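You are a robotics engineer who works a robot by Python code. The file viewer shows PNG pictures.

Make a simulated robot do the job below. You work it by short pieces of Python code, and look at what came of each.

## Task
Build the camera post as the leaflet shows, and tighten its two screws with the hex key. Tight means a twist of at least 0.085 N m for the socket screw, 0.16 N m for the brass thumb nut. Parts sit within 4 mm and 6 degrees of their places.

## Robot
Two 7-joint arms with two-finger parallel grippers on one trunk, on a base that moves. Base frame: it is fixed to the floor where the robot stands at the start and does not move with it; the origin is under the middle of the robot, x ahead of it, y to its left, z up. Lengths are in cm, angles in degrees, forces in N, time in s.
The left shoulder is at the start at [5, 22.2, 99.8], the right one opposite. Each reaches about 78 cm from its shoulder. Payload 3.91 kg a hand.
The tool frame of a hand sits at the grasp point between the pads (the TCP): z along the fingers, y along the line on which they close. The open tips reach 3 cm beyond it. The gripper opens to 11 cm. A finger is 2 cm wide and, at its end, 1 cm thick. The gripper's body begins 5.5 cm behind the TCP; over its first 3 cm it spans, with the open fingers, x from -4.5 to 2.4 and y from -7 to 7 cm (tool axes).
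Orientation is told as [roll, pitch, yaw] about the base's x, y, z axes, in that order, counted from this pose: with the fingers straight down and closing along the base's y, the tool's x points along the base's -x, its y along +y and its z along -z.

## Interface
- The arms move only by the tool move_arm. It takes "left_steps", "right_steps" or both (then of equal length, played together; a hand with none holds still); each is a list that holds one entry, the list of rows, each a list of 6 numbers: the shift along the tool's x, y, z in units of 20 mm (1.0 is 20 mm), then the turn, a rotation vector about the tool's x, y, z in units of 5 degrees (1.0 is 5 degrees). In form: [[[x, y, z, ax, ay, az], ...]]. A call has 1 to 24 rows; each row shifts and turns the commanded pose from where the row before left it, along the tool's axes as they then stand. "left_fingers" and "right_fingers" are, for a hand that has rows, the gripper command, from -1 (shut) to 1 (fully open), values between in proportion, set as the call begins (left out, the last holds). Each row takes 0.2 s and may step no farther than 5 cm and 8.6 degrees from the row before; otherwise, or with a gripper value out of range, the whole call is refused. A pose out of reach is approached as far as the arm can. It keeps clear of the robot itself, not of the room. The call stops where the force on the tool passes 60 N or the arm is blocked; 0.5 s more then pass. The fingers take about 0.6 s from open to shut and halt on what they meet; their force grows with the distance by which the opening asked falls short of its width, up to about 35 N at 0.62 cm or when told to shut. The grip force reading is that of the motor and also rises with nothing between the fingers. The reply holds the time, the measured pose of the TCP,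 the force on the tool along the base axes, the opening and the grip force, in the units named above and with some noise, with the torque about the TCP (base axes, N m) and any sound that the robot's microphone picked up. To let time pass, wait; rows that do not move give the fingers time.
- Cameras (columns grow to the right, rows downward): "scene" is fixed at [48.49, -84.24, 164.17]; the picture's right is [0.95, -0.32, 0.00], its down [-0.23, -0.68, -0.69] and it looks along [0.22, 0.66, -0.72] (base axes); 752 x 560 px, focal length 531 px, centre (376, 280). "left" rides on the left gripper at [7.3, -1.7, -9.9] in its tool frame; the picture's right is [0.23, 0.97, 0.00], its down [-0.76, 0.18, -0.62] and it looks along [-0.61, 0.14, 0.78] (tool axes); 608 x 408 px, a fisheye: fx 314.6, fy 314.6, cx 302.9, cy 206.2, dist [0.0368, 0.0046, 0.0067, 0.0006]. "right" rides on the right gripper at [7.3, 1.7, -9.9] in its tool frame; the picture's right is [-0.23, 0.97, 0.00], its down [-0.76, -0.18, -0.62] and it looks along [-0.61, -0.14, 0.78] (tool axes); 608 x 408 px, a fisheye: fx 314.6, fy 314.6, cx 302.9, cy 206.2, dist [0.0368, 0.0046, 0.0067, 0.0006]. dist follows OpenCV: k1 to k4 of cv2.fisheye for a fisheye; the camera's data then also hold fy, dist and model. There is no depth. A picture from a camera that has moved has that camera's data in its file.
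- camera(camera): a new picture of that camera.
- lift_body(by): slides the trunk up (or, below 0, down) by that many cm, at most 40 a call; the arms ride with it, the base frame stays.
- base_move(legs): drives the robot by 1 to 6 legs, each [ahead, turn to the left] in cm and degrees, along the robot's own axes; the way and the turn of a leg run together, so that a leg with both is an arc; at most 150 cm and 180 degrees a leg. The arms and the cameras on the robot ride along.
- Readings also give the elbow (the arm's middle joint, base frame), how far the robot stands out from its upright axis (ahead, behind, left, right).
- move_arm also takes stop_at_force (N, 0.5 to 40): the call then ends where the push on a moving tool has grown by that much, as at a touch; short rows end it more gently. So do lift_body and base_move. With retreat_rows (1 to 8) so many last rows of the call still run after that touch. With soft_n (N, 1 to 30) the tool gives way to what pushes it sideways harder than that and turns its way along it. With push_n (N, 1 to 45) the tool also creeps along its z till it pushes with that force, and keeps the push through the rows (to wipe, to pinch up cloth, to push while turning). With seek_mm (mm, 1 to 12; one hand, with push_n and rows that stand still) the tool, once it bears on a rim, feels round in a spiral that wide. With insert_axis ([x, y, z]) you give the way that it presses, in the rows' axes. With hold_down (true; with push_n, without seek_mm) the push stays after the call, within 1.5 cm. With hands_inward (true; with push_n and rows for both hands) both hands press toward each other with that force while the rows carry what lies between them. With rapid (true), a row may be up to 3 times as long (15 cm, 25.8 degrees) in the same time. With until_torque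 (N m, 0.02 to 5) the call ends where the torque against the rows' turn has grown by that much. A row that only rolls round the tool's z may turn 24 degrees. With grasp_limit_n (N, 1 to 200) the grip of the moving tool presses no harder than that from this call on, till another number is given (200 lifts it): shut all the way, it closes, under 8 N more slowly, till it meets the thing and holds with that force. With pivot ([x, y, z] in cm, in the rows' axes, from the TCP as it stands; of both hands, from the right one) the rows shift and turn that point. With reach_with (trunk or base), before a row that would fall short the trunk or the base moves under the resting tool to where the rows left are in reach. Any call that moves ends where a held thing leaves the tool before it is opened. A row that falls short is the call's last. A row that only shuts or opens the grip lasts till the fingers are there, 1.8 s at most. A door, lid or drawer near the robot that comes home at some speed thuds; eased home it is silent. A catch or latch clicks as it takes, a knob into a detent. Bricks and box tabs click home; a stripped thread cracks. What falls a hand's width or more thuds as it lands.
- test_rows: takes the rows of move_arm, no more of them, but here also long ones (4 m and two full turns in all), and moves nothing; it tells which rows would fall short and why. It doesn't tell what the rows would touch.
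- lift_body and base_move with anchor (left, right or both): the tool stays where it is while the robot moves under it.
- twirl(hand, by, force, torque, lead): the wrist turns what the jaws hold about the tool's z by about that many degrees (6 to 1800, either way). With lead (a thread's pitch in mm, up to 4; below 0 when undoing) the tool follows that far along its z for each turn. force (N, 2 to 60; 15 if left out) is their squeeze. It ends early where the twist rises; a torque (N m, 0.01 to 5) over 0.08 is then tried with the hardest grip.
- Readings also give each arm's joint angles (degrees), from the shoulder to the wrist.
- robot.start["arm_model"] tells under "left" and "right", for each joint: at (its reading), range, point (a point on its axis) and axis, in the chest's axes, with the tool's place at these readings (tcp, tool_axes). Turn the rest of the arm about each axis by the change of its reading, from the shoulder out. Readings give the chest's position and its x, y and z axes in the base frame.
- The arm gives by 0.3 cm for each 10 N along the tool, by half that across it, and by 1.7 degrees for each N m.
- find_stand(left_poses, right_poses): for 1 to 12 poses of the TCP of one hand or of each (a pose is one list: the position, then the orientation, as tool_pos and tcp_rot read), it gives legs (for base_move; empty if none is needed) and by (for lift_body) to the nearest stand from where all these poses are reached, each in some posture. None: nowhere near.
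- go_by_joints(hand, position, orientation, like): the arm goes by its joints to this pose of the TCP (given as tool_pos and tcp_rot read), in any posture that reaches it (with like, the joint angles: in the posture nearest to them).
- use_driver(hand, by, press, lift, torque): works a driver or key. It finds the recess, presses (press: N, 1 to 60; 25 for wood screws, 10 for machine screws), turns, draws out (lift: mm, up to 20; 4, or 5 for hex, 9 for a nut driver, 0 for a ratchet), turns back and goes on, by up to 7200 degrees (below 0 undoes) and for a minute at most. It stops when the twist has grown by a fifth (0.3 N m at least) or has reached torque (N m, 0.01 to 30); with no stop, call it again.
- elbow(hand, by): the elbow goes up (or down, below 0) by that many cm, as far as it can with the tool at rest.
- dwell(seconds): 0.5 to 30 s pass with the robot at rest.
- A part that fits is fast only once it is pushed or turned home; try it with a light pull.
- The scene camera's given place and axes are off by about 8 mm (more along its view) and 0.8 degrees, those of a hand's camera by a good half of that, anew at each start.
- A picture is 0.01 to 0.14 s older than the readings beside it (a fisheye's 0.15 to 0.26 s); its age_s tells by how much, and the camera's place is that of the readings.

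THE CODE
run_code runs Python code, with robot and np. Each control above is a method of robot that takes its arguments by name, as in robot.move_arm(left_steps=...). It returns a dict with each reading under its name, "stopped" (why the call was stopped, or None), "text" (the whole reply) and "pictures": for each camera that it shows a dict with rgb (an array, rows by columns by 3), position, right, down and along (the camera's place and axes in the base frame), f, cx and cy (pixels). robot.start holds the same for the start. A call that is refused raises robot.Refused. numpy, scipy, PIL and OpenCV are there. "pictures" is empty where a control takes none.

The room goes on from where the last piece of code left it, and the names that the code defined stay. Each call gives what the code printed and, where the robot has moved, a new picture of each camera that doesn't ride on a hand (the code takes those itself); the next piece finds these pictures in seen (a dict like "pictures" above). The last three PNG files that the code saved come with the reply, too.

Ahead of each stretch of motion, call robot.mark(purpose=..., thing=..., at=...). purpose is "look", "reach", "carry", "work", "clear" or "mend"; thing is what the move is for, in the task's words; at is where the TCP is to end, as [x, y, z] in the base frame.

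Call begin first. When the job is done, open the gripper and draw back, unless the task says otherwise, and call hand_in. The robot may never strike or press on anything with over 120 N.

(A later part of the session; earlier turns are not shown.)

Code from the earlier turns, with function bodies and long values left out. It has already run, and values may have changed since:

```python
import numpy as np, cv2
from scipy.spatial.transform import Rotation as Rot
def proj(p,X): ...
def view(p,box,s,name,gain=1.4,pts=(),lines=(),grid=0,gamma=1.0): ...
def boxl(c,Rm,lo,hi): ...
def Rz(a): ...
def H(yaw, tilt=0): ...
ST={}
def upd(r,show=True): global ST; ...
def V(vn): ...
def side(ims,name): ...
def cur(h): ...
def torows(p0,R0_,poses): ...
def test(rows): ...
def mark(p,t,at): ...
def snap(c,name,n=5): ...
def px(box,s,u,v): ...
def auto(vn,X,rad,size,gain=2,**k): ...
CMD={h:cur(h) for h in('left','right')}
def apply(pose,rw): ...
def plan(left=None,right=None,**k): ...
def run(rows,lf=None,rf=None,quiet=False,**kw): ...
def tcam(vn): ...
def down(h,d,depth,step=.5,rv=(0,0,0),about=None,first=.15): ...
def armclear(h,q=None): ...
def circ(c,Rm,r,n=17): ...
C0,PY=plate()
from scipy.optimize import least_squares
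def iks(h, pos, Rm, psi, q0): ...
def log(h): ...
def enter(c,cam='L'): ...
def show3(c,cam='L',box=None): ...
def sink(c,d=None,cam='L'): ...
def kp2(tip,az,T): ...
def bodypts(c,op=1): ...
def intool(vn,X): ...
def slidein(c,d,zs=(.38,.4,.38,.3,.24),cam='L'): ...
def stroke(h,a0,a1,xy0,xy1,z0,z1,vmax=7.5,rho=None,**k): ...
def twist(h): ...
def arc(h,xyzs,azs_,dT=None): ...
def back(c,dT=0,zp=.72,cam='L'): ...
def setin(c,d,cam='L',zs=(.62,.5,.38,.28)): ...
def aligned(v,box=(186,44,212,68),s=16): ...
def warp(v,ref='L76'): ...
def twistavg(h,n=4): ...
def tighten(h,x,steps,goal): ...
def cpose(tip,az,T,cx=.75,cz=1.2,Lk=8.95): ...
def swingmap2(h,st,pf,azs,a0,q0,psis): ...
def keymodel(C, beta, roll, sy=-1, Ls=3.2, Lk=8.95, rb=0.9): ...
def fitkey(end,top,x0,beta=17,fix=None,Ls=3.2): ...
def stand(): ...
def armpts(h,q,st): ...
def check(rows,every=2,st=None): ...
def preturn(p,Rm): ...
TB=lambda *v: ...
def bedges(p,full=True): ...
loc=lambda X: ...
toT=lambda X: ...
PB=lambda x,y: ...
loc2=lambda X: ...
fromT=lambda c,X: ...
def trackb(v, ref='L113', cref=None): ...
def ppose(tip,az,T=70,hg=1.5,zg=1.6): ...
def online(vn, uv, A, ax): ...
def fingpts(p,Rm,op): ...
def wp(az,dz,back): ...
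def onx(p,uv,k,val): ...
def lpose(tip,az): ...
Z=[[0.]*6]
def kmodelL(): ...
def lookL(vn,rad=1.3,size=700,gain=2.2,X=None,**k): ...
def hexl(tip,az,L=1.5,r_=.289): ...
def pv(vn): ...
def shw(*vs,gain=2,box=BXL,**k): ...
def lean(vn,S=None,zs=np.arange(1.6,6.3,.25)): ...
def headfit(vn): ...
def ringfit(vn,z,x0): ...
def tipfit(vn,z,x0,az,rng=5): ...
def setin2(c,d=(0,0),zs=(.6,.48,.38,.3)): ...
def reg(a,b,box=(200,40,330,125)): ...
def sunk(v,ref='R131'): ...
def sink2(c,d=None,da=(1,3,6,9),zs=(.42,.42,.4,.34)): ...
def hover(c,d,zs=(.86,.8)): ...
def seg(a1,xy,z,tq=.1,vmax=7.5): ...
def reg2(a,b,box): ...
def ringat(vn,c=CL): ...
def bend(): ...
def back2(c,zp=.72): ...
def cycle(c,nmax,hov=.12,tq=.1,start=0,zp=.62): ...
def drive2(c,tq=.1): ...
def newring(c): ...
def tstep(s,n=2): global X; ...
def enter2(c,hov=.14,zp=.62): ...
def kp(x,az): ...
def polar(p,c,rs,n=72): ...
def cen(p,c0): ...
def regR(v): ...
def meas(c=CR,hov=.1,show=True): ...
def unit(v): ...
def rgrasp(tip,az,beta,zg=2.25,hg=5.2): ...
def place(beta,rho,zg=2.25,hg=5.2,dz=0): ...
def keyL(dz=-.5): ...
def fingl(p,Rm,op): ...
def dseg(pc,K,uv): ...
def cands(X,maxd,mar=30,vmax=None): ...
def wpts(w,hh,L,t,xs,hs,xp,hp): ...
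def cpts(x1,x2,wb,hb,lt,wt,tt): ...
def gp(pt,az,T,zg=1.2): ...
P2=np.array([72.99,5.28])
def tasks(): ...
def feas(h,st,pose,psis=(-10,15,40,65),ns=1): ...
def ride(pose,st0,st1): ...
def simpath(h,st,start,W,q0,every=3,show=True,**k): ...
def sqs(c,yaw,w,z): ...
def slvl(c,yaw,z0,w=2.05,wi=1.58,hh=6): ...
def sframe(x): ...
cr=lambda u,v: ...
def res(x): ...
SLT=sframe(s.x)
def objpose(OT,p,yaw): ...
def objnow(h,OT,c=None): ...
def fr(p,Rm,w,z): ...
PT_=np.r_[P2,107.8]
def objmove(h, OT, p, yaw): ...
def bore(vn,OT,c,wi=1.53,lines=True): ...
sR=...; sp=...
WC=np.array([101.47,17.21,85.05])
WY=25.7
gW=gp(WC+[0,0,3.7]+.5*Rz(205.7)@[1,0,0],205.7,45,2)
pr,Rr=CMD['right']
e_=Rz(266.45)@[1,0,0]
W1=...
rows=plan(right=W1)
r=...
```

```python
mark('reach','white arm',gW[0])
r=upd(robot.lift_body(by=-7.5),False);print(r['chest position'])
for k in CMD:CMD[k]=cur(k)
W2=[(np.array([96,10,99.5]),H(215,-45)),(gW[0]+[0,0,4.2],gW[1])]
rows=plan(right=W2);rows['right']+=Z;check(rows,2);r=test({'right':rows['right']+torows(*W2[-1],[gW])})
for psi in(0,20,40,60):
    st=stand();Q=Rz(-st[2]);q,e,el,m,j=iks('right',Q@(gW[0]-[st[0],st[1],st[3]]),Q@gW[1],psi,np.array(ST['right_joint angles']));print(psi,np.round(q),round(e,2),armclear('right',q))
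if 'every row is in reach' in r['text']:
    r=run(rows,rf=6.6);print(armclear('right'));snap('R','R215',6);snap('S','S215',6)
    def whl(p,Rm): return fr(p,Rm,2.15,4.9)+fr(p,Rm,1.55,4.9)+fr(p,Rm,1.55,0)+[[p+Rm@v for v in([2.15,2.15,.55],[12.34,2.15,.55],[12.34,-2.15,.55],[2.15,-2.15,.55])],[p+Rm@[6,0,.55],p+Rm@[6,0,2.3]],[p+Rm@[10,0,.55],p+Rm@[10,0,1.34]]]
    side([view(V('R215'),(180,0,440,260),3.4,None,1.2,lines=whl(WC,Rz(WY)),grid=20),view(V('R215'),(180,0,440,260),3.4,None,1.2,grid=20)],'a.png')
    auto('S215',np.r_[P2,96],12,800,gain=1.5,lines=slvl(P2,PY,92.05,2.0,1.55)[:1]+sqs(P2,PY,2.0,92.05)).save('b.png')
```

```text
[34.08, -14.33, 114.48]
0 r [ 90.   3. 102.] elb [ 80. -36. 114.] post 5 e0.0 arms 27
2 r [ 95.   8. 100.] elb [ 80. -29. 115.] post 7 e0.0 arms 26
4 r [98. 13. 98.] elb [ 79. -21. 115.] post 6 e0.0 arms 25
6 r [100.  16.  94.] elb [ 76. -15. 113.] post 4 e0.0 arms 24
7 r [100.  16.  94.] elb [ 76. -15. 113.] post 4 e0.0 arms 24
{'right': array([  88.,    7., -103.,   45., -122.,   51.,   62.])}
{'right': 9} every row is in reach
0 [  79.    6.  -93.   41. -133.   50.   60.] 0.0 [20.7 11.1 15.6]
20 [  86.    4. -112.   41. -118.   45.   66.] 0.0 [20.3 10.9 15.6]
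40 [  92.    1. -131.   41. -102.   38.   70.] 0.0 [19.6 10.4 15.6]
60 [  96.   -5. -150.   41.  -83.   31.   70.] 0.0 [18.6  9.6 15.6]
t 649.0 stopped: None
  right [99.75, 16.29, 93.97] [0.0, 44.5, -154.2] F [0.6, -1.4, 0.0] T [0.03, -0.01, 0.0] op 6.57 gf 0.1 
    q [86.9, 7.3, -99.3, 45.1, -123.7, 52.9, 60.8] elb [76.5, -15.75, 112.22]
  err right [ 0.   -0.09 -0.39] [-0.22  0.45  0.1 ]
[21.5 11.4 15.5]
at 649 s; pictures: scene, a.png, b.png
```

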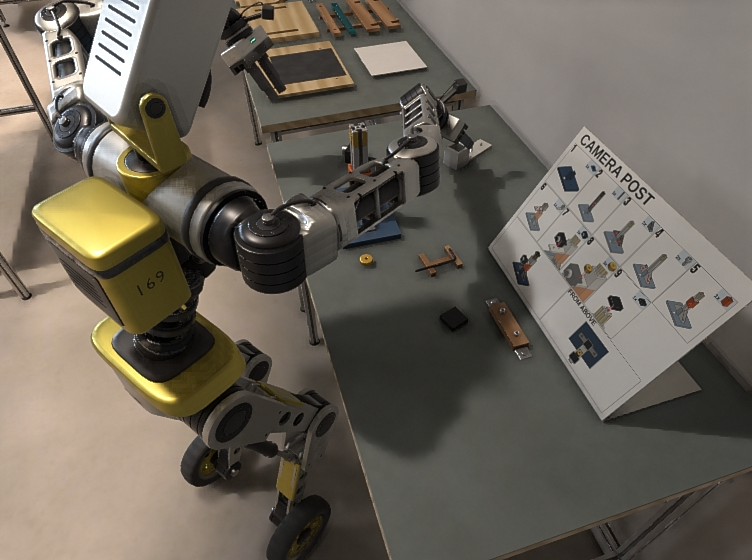

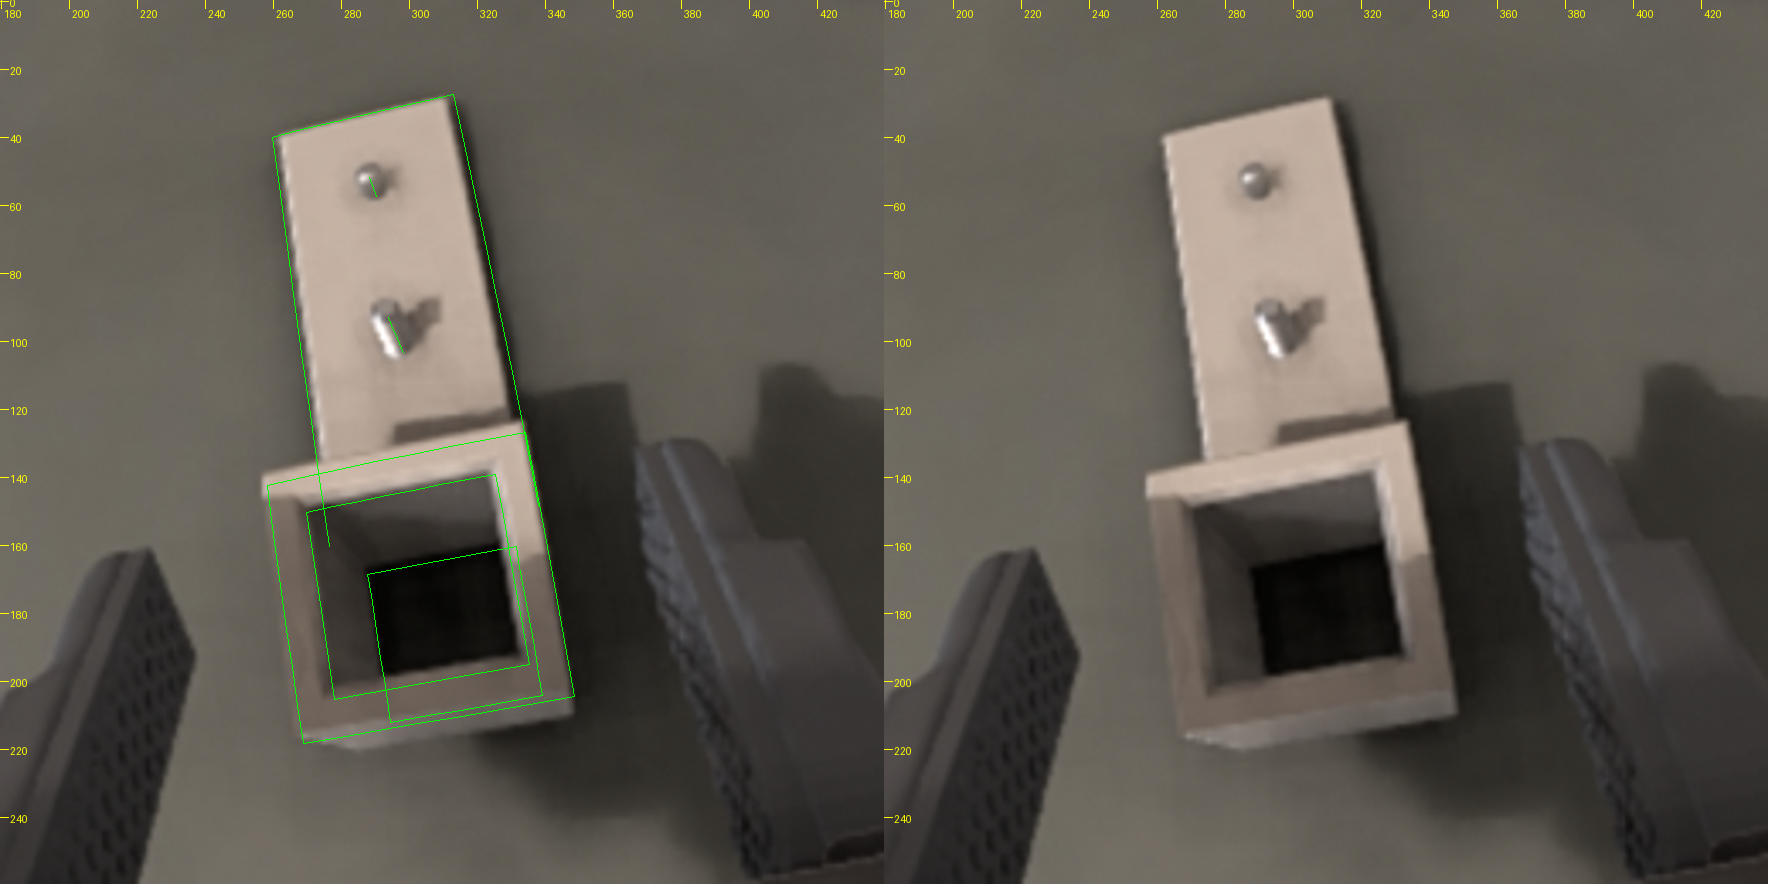

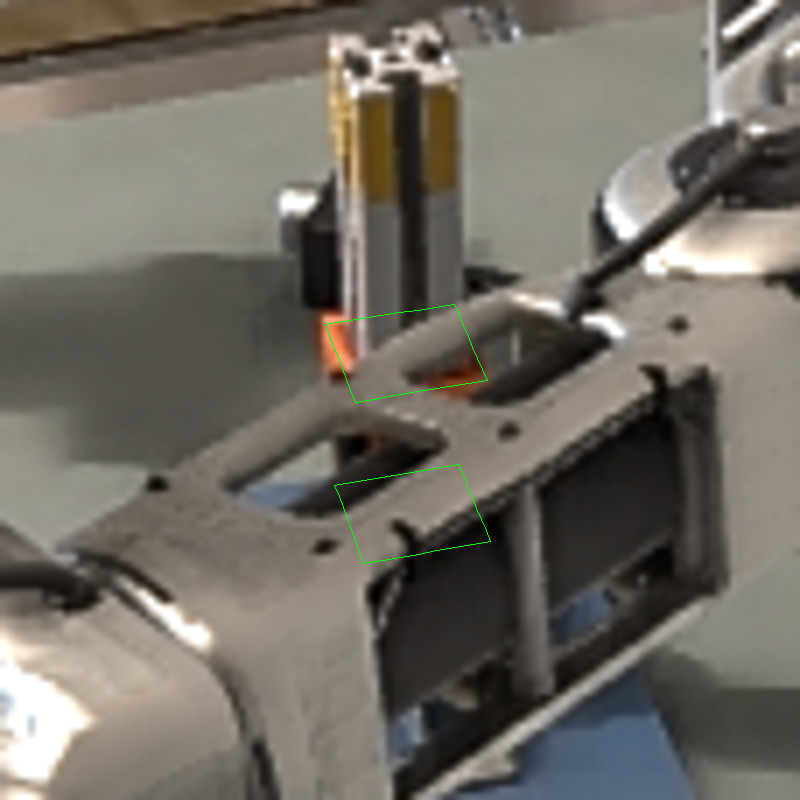

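```python
g=(gW[0]+.12*Rz(WY)@[1,0,0]+[-.02,.1,.35],Rot.from_rotvec([.2,-.4,0],degrees=True).as_matrix()@gW[1]);rows=plan(right=[g],vs=2);r=run(rows,quiet=True)
r=run({'right':Z*2},rf=0,grasp_limit_n=35)
snap('R','R216',6)
side([view(V('R216'),(180,0,440,260),3.4,None,1.2,lines=whl(WC,Rz(WY)),grid=20),view(V('R216'),(180,0,440,260),3.4,None,1.2,grid=20)],'a.png')
```

```text
t 650.6 stopped: None
  right [99.6, 16.27, 90.18] [0.0, 45.3, -154.2] F [-0.4, -0.1, -0.5] T [0.0, -0.03, 0.03] op 4.37 gf 35.5 
    q [83.0, 6.1, -100.8, 42.5, -127.0, 48.9, 63.6] elb [75.88, -15.2, 109.79]
  err right [-0.23 -0.26 -0.33] [-0.07  0.13  0.1 ]
at 651 s; pictures: scene, a.png
```

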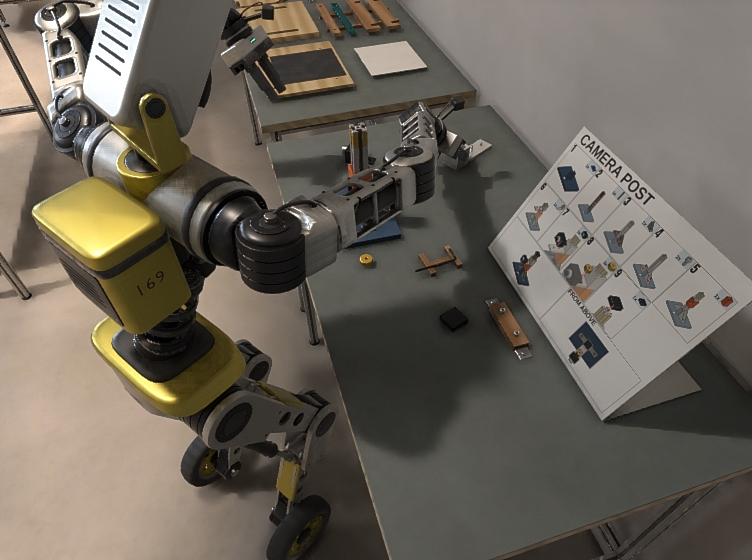

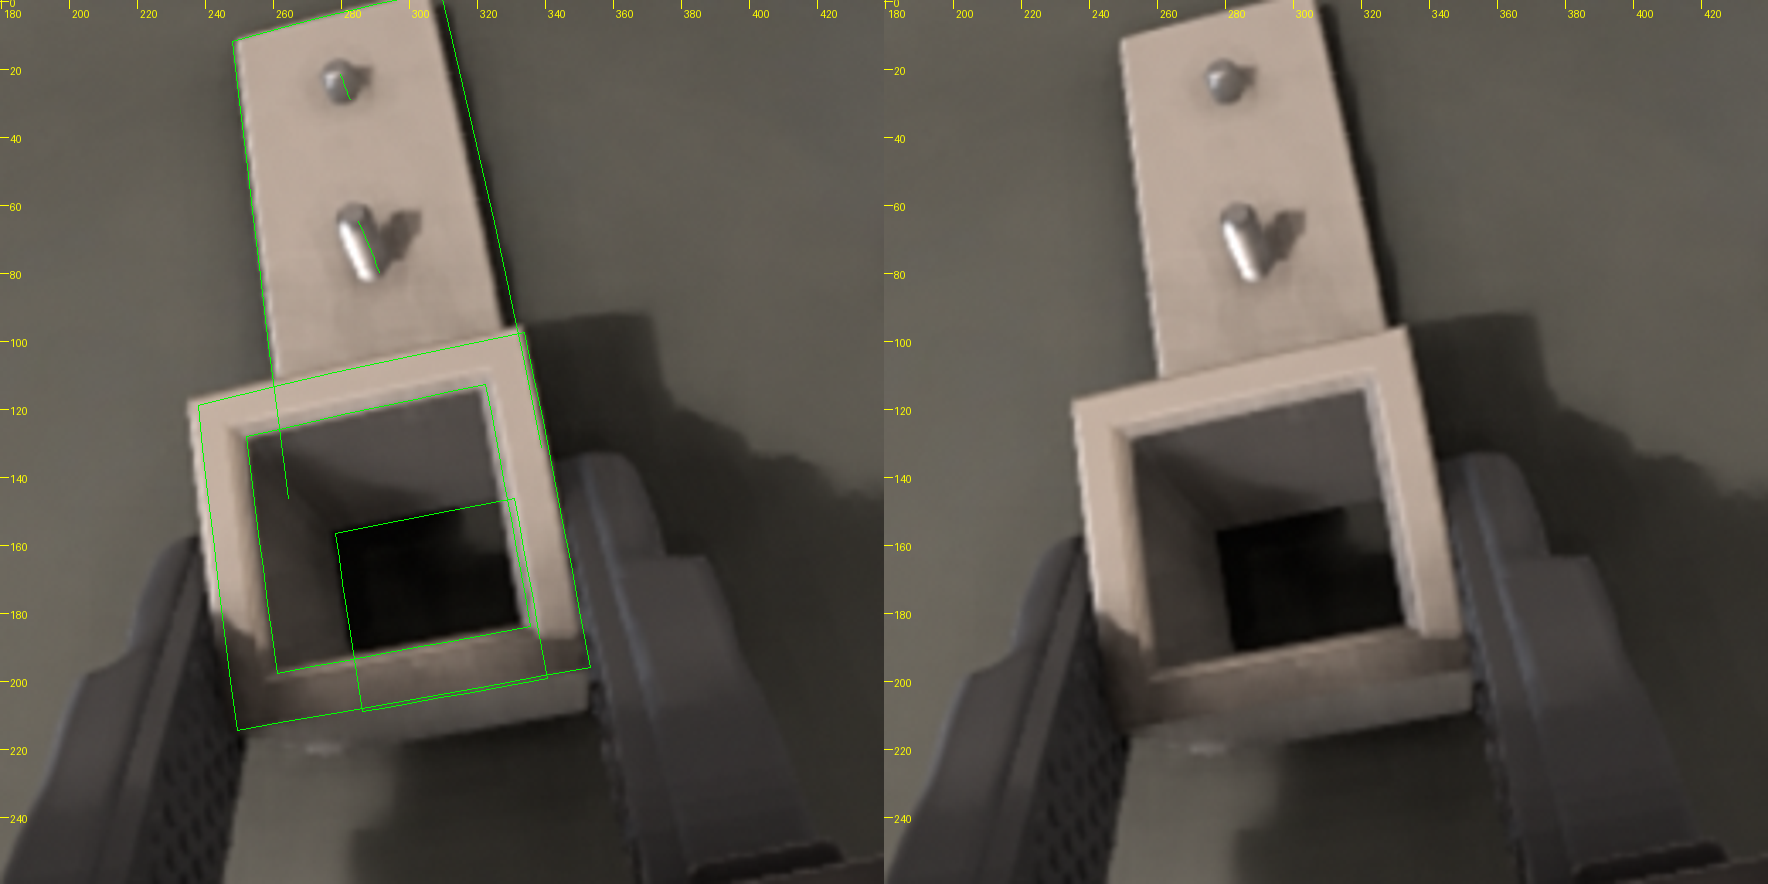

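```python
tc=tcam('R216');pr,Rr=cur('right')
S0p=Rr.T@(WC-pr);S0R=Rr.T@Rz(WY)
cr=lambda u,v:px((180,0),3.4,u-884,v)
def res(x):
    p,Rm=sframe(x);w,wi,hh,L,hs,hp=x[6:12];r=[]
    for X,uv in(((w,w,hh),(1072,400)),((w,-w,hh),(1407,325)),((-w,-w,hh),(1473,670)),((wi,wi,hh-.2),(1131,437)),((wi,-wi,hh-.2),(1365,388)),((-wi,-wi,hh-.2),(1408,625)),((wi,wi,.2),(1216,532)),((-w,-w,0),(1470,710)),((L,2.0,.55),(1119,38)),((10,0,hp),(1224,75)),((6,0,hs),(1237,214)),((6,0,.55),(1256,272))):
        r+=list((proj(tc,p+Rm@X)-cr(*uv))/.7)
    return np.r_[r,x[:3]/.3,x[3:6]/.7,(w-2.2)/.03,(wi-1.55)/.05,(hh-5)/.1,(L-12.3)/.2,(hs-2.3)/.2,(hp-1.34)/.2,p[1]/.08]
s=least_squares(res,np.r_[np.zeros(6),2.2,1.55,5,12.3,2.3,1.34]);print(np.round(s.x,2),np.round(s.fun,1));WHT=sframe(s.x);WD=s.x[6:]
def ow(p,yaw): return objpose(WHT,p,yaw)
W3=[ow(WC+[0,0,4],WY),ow([98,16,99],50),ow([90,13,108],95),ow([80,8,112],145),ow([*P2,111],176.45)]
rows=plan(right=W3);rows['right']+=Z;check(rows,2);r=test({'right':rows['right']+torows(*W3[-1],[ow([*P2,98.2],176.45)])})
c=CMD['right']
for i,rw in enumerate(rows['right']):
    c=apply(c,[rw]);p,Rm=objnow('right',WHT,c)
    if i%3==0:print(i,np.round(p),np.round(p+Rm@[12.3,0,0]))
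```

```text
[-0.04  0.02 -0.14  0.27  0.13  0.36  2.18  1.52  5.03 12.32  2.48  1.26] [-0.1 -0.6 -0.2  0.1  0.3 -0.6 -0.2  0.8 -0.1  0.4  0.   0.2 -1.  -0.5  0.6  0.   0.5 -0.  -0.8  0.1 -0.1  0.4  1.4 -0.4 -0.1  0.1 -0.5  0.4  0.2
  0.5 -0.5 -0.6  0.3  0.1  0.9 -0.4 -0.2]
0 r [100.  16.  93.] elb [ 76. -15. 112.] post 4 e0.0 arms 24
2 r [ 99.  16. 100.] elb [ 78. -20. 115.] post 7 e0.0 arms 26
4 r [ 96.  14. 105.] elb [ 79. -24. 116.] post 10 e0.0 arms 26
6 r [ 94.  13. 108.] elb [ 80. -26. 117.] post 10 e0.0 arms 25
8 r [ 92.  12. 111.] elb [ 80. -27. 117.] post 10 e0.0 arms 25
10 r [ 90.  11. 113.] elb [ 80. -27. 118.] post 11 e0.0 arms 26
12 r [ 88.  10. 115.] elb [ 80. -27. 119.] post 12 e0.0 arms 27
14 r [ 85.   8. 116.] elb [ 79. -26. 120.] post 10 e0.0 arms 25
16 r [ 83.   7. 117.] elb [ 79. -25. 122.] post 8 e0.0 arms 23
18 r [ 80.   6. 117.] elb [ 78. -24. 123.] post 6 e0.0 arms 22
20 r [ 77.   6. 117.] elb [ 78. -23. 123.] post 4 e0.0 arms 21
22 r [ 75.   5. 116.] elb [ 77. -22. 124.] post 3 e0.0 arms 19
23 r [ 75.   5. 116.] elb [ 77. -22. 124.] post 3 e0.0 arms 19
{'right': array([110.,  19., -97.,  56., -28., 108., -94.])}
{'right': 25} every row is in reach
0 [102.  17.  88.] [113.  23.  88.]
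3 [99. 16. 97.] [108.  25.  97.]
6 [ 95.  15. 103.] [100.  26. 103.]
9 [ 91.  14. 107.] [ 92.  26. 107.]
12 [ 87.  12. 110.] [ 83.  23. 110.]
15 [ 83.   9. 112.] [ 75.  19. 112.]
18 [ 78.   7. 112.] [ 67.  13. 112.]
21 [ 74.   6. 111.] [ 62.   7. 111.]
at 651 s; pictures: scene
```

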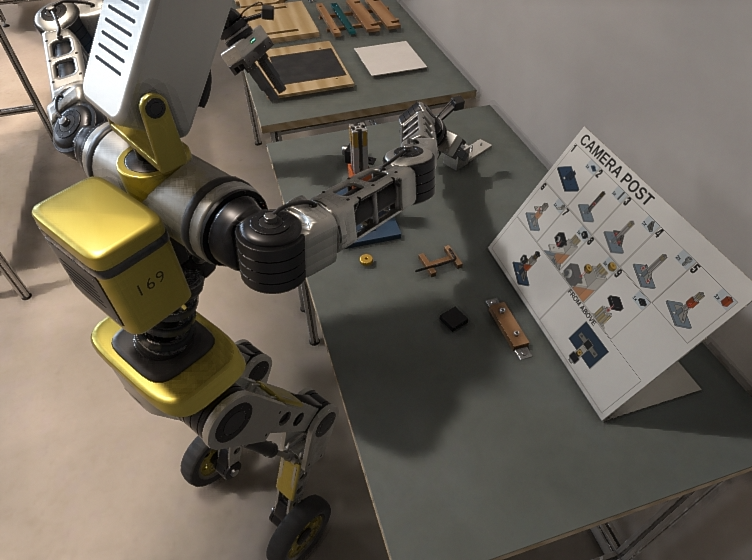

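```python
W3=W3[:-1]+[ow([*(P2+[.8,.2]),111],174),ow([*(P2+[.08,-.02]),108.9],176.45)]
rows=plan(right=W3);rows['right']+=Z
mark('carry','white arm',ow([*P2,98.3],176.45)[0]);r=run(rows)
snap('R','R217',8);snap('S','S217',6);wp_,wR=objnow('right',WHT);print(wp_,np.degrees(np.arctan2(wR[1,0],wR[0,0])),wR[:,2],armclear('right'))
def bore(vn,OT,c,wi=1.53,lines=True):
    tc=tcam(vn);return view(tc,(255,125,355,225),8,None,1.5,grid=10,lines=fr(OT[0],OT[1],wi,.2)+[[intool(vn,X) for X in fr(c,Rz(PY),1.5,0)[0]]] if lines else [])
side([bore('R217',WHT,PT_),bore('R217',WHT,PT_,lines=False)],'a.png')
side([auto('S217',np.r_[P2,102],14,800,gain=1.5,lines=sqs(P2,PY,2.0,98.05)+sqs(P2,PY,2.0,92.05)),auto('S217',np.r_[P2,102],14,800,gain=1.5)],'b.png')
```

```text
t 655.9 stopped: None
  right [74.92, 5.11, 113.8] [0.6, 44.9, -2.9] F [-0.3, 0.7, -0.4] T [-0.02, -0.01, -0.03] op 4.37 gf 34.8 
    q [97.3, 19.0, -74.9, 59.1, -45.2, 112.0, -86.0] elb [79.12, -21.13, 118.08]
  err right [-0.1  -0.01 -0.16] [-0.03 -0.26  0.06]
[ 72.99   5.24 108.73] 176.51378147664204 [-0.  0.  1.] [29.1 22.5 11.9]
at 656 s; pictures: scene, a.png, b.png
```

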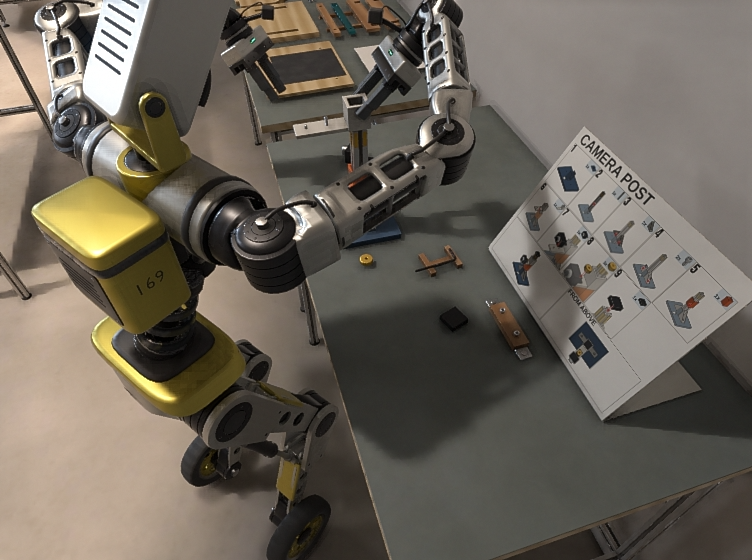

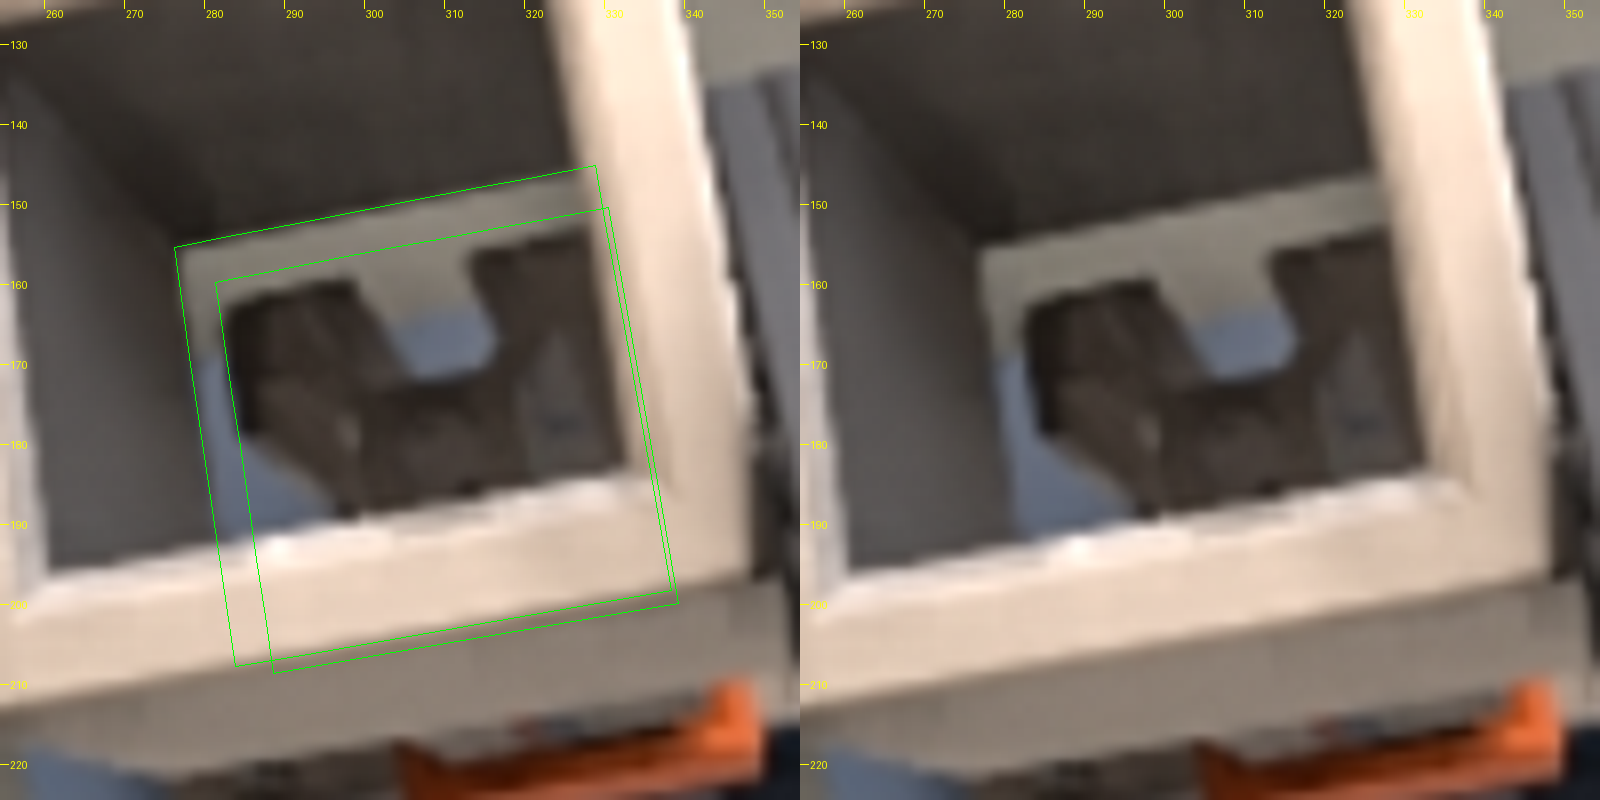

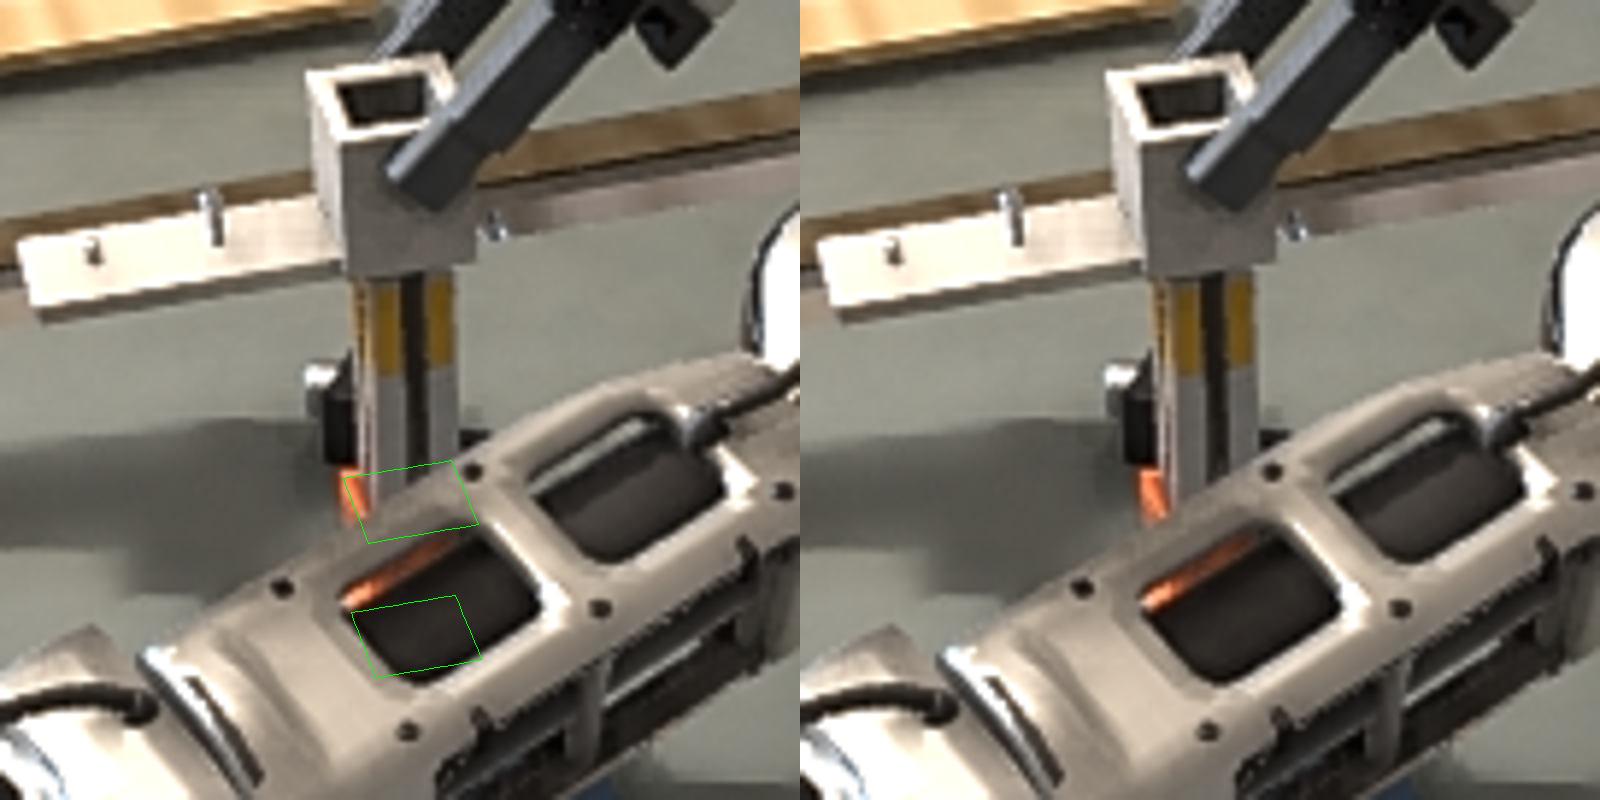

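```python
rows=down('right',[.1,.04,0],3.6,step=.3,first=.3);rows['right']+=Z*2
r=run(rows,stop_at_force=7,soft_n=2);wp_,wR=objnow('right',WHT);print(wp_,wR[:,2],r.get('right_mean force'))
snap('R','R218',6);side([bore('R218',WHT,PT_),bore('R218',WHT,PT_,lines=False)],'a.png')
```

```text
t 659.0 stopped: None
  right [75.09, 5.3, 110.14] [0.7, 44.9, -2.9] F [-0.9, 0.2, -0.8] T [-0.03, -0.04, 0.0] op 4.37 gf 35.4 
    q [93.5, 20.4, -75.7, 62.0, -47.6, 109.1, -88.0] elb [78.7, -21.86, 116.28]
  err right [0. 0. 0.] [0. 0. 0.]
[ 73.16   5.44 105.07] [-0. -0.  1.] [0.08, -0.23, -1.36]
at 659 s; pictures: scene, a.png
```

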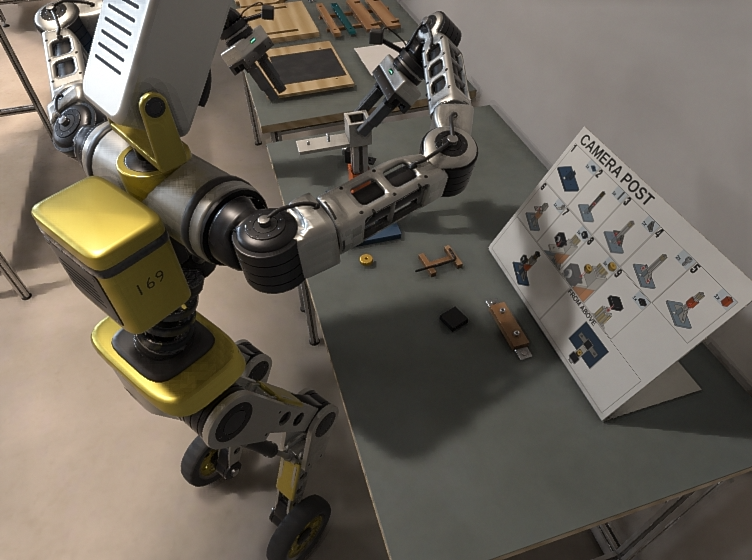

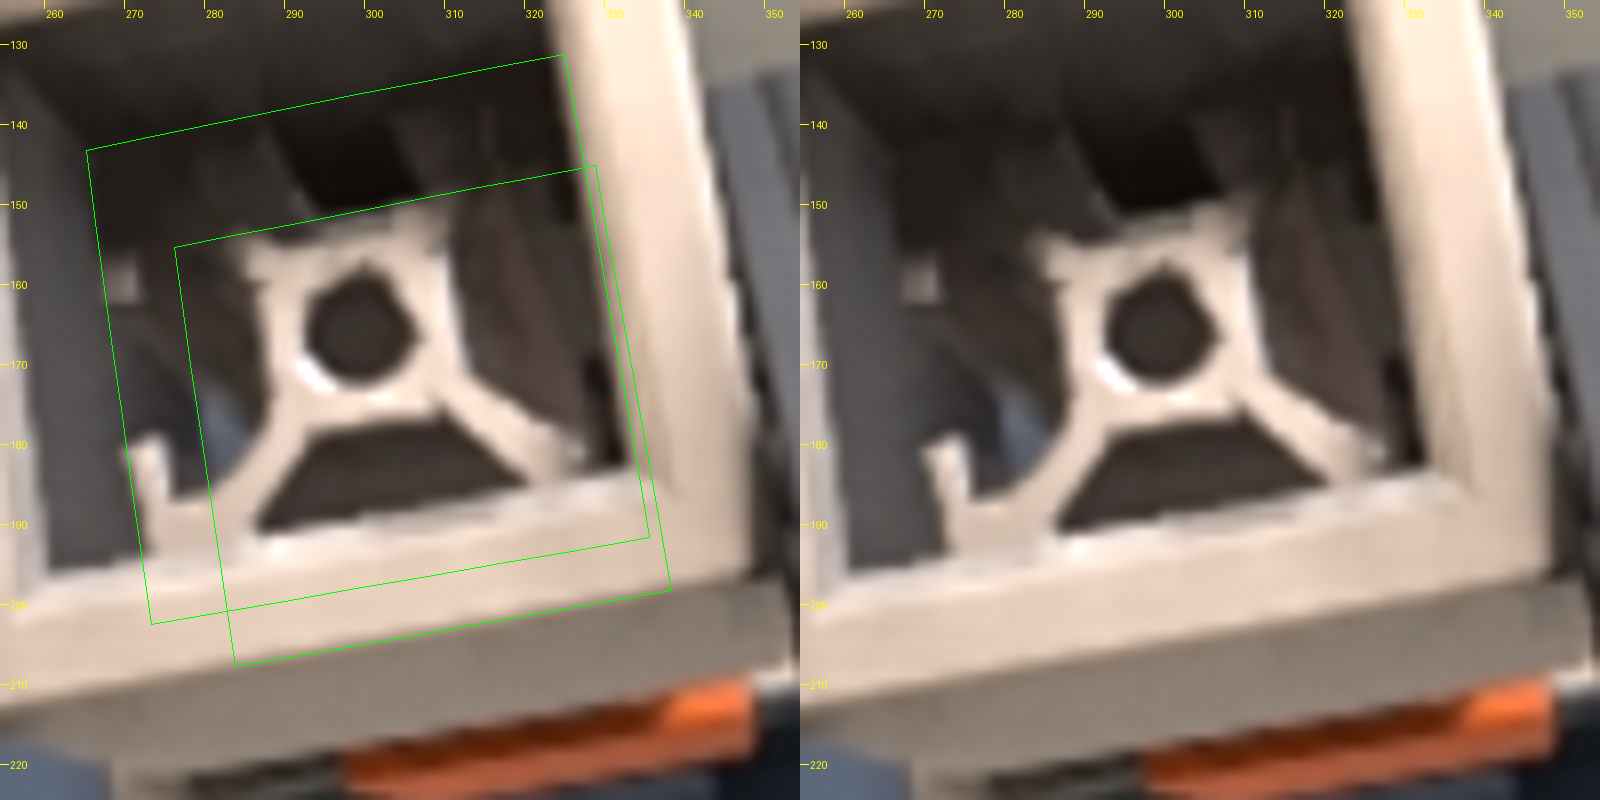

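```python
rows=down('right',[0,-.05,0],7.5,step=.4,first=.3)
r=run(rows,stop_at_force=8,soft_n=2.5);wp_,wR=objnow('right',WHT);print(wp_,wR[:,2])
snap('S','S219',8);snap('R','R219',4)
side([auto('S219',np.r_[P2,100],12,800,gain=1.5,lines=sqs(P2,PY,2.0,98.05)+sqs(P2,PY,2.0,92.05)),view(V('R219'),(100,0,508,408),2,None,1.2)],'a.png')
```

```text
t 663.4 stopped: stopped in row 19 (right hand): the force on the tool changed by as much as was asked; the commanded pose now lies on the row's line, as far along as the tool got
  right [75.08, 5.16, 103.42] [0.7, 45.2, -2.8] F [0.0, 0.6, 0.5] T [-0.02, -0.01, -0.01] op 4.37 gf 34.9 
    q [86.4, 22.1, -77.2, 65.1, -52.0, 104.2, -92.2] elb [79.38, -22.68, 112.56]
  err right [0. 0. 0.] [0. 0. 0.]
[73.13  5.3  98.36] [ 0. -0.  1.]
at 663 s; pictures: scene, a.png
```

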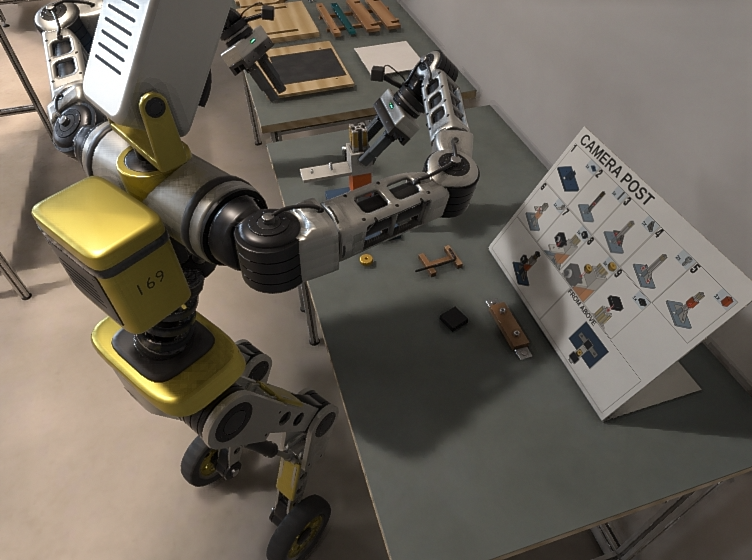

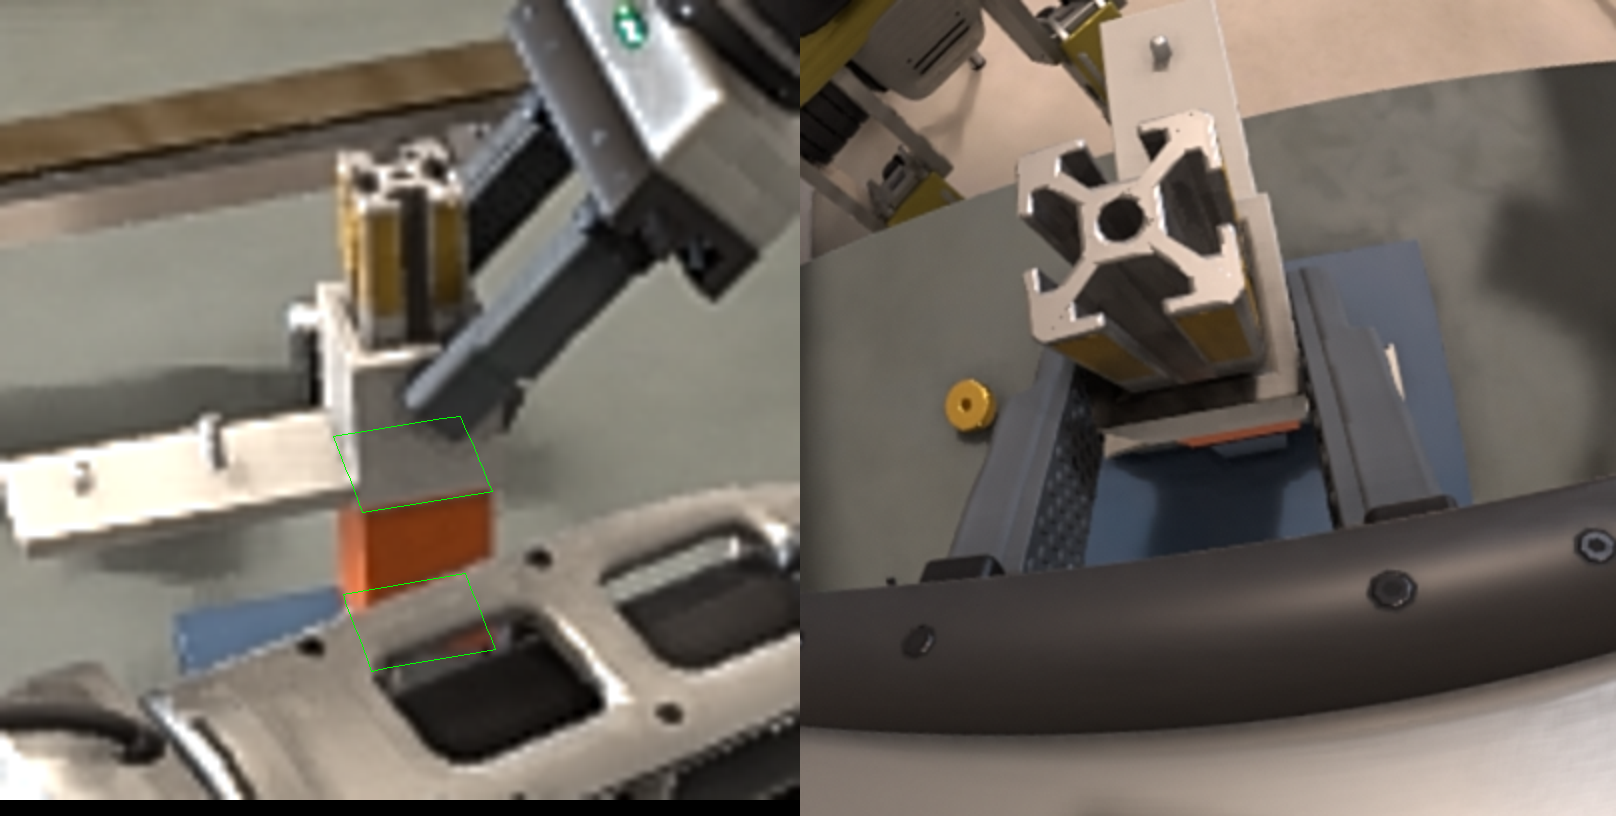

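```python
CH=np.array([81.32,25.1,85.05]);CYW=142.09;TC=15
gC=gp(CH+Rz(CYW)@[3.95,0,2.1],CYW,TC,2)
pr,Rr=CMD['right'];e_=Rz(-3.55)@[1,0,0]
WRr=[(pr+3*e_+[0,0,1.5],Rr),(pr+[7,-3,2],H(-22,-42)),(np.array([83,-9,103]),H(-80,-28)),(np.array([80,-15,101]),H(-140,-10)),(np.array([77,-17,100]),H(180,0))]
WLl=[(np.array([72,28,101]),H(142,-22)),(gC[0]+[0,0,4.6],gC[1])]
rr=plan(right=WRr);rl=plan(left=WLl,n=12)
rows={'right':Z*2+rr['right'],'left':Z*(len(rr['right'])+2-len(rl['left']))+rl['left']};check(rows,3);r=test(rows)
CF=np.r_[P2+[.1,.03],98.9]+Rz(176.45)@[6,0,0]
pf=gp(CF+Rz(176.45)@[3.95,0,2.1],176.45,TC,2)
test({'left':plan(left=WLl+[gC,(gC[0]+[0,0,8],gC[1]),(np.array([66,17,107]),H(165,-15)),(pf[0]+[0,0,3],pf[1]),pf])['left']});print(feas('left',stand(),pf,(5,30,55)))
```

```text
0 r [ 75.   5. 103.] elb [ 79. -23. 117.] post -3 e0.0 | l [ 60.  27. 109.] elb [ 25.  37. 117.] post 20 e0.0 arms 20
3 r [ 80.   4. 105.] elb [ 79. -23. 118.] post 1 e0.0 | l [ 60.  27. 109.] elb [ 25.  37. 116.] post 20 e0.0 arms 24
6 r [ 82.   1. 105.] elb [ 80. -31. 117.] post 5 e0.0 | l [ 60.  27. 109.] elb [ 25.  37. 116.] post 20 e0.0 arms 28
9 r [ 83.  -4. 104.] elb [ 79. -38. 116.] post 8 e0.0 | l [ 60.  27. 109.] elb [ 25.  37. 116.] post 20 e0.0 arms 31
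12 r [ 83.  -8. 103.] elb [ 77. -44. 114.] post 12 e0.0 | l [ 60.  27. 109.] elb [ 25.  37. 116.] post 20 e0.0 arms 32
15 r [ 83. -11. 102.] elb [ 76. -46. 114.] post 13 e0.0 | l [ 60.  27. 109.] elb [ 25.  37. 116.] post 20 e0.0 arms 32
18 r [ 82. -13. 102.] elb [ 75. -47. 115.] post 13 e0.0 | l [ 63.  27. 107.] elb [ 28.  37. 117.] post 19 e0.0 arms 32
21 r [ 80. -15. 101.] elb [ 76. -46. 116.] post 12 e0.0 | l [ 69.  28. 104.] elb [ 34.  36. 116.] post 17 e0.0 arms 32
24 r [ 79. -16. 101.] elb [ 76. -46. 117.] post 11 e0.0 | l [74. 28. 99.] elb [ 40.  34. 115.] post 15 e0.0 arms 30
27 r [ 77. -17. 100.] elb [ 76. -46. 117.] post 12 e0.0 | l [77. 28. 95.] elb [ 44.  31. 113.] post 14 e0.0 arms 30
28 r [ 77. -17. 100.] elb [ 76. -46. 117.] post 12 e0.0 | l [78. 28. 94.] elb [ 45.  30. 113.] post 14 e0.0 arms 30
{'right': array([104.,  68., -95., 126., -81.,  93.,  91.]), 'left': array([ 88.,  21., -90.,  57., -83.,  76., -37.])}
{'right': 29, 'left': 29} every row is in reach
{'left': 20} every row is in reach
(np.float64(23.203947525230944), array([102.,  25., -86., 121., -89.,  84.,  60.]), 5)
at 663 s; pictures: scene
```

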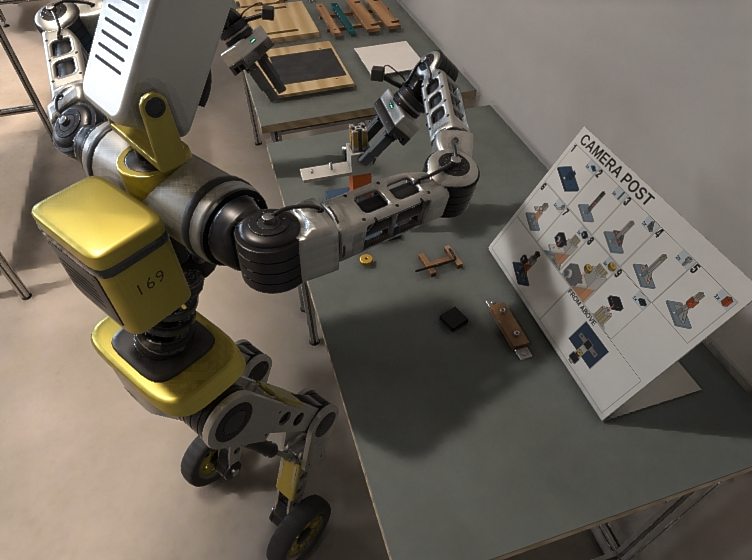

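```python
rl=plan(left=WLl,n=16)
rows={'right':Z*2+rr['right'],'left':Z*(len(rr['right'])+2-len(rl['left']))+rl['left']}
mark('reach','camera',gC[0]);r=run(rows,rf=6.2,lf=7.2)
snap('L','L137',6);snap('R','R220',6);snap('S','S220',12)
def caml(p,Rm): return boxl(p,Rm,(2.22,-2.54,0),(5.69,2.54,3.44))+[[p+Rm@v for v in([2.22,1.31,.34],[-1.28,1.31,.34],[-1.28,-1.31,.34],[2.22,-1.31,.34])]]+circ(p+Rm@[0,0,.34],Rm,.33)
side([view(V('L137'),(190,60,430,300),3.6,None,1.8,lines=caml(CH,Rz(CYW)),grid=20),auto('S220',np.r_[P2,97],13,864,gain=1.5)],'a.png')
```

```text
t 670.5 stopped: None
  right [77.13, -16.84, 100.07] [0.1, -0.2, 179.8] F [0.8, 0.6, 0.2] T [0.03, -0.03, -0.02] op 6.18 gf 0.0 
    q [95.1, 67.8, -86.8, 126.1, -83.5, 95.4, 91.8] elb [75.85, -45.55, 116.32]
  left [77.93, 28.02, 93.75] [0.0, 15.3, 142.0] F [0.0, 0.0, 0.0] T [-0.01, -0.01, 0.01] op 7.23 gf 0.1 
    q [96.8, 19.8, -111.6, 56.5, -63.7, 65.9, -40.2] elb [45.8, 29.61, 117.95]
  err right [0.13 0.16 0.07] [-0.1  0.2 -0.2]
  err left [0.13 0.17 0.07] [-0.18 -0.24 -0.09]
at 671 s; pictures: scene, a.png
```

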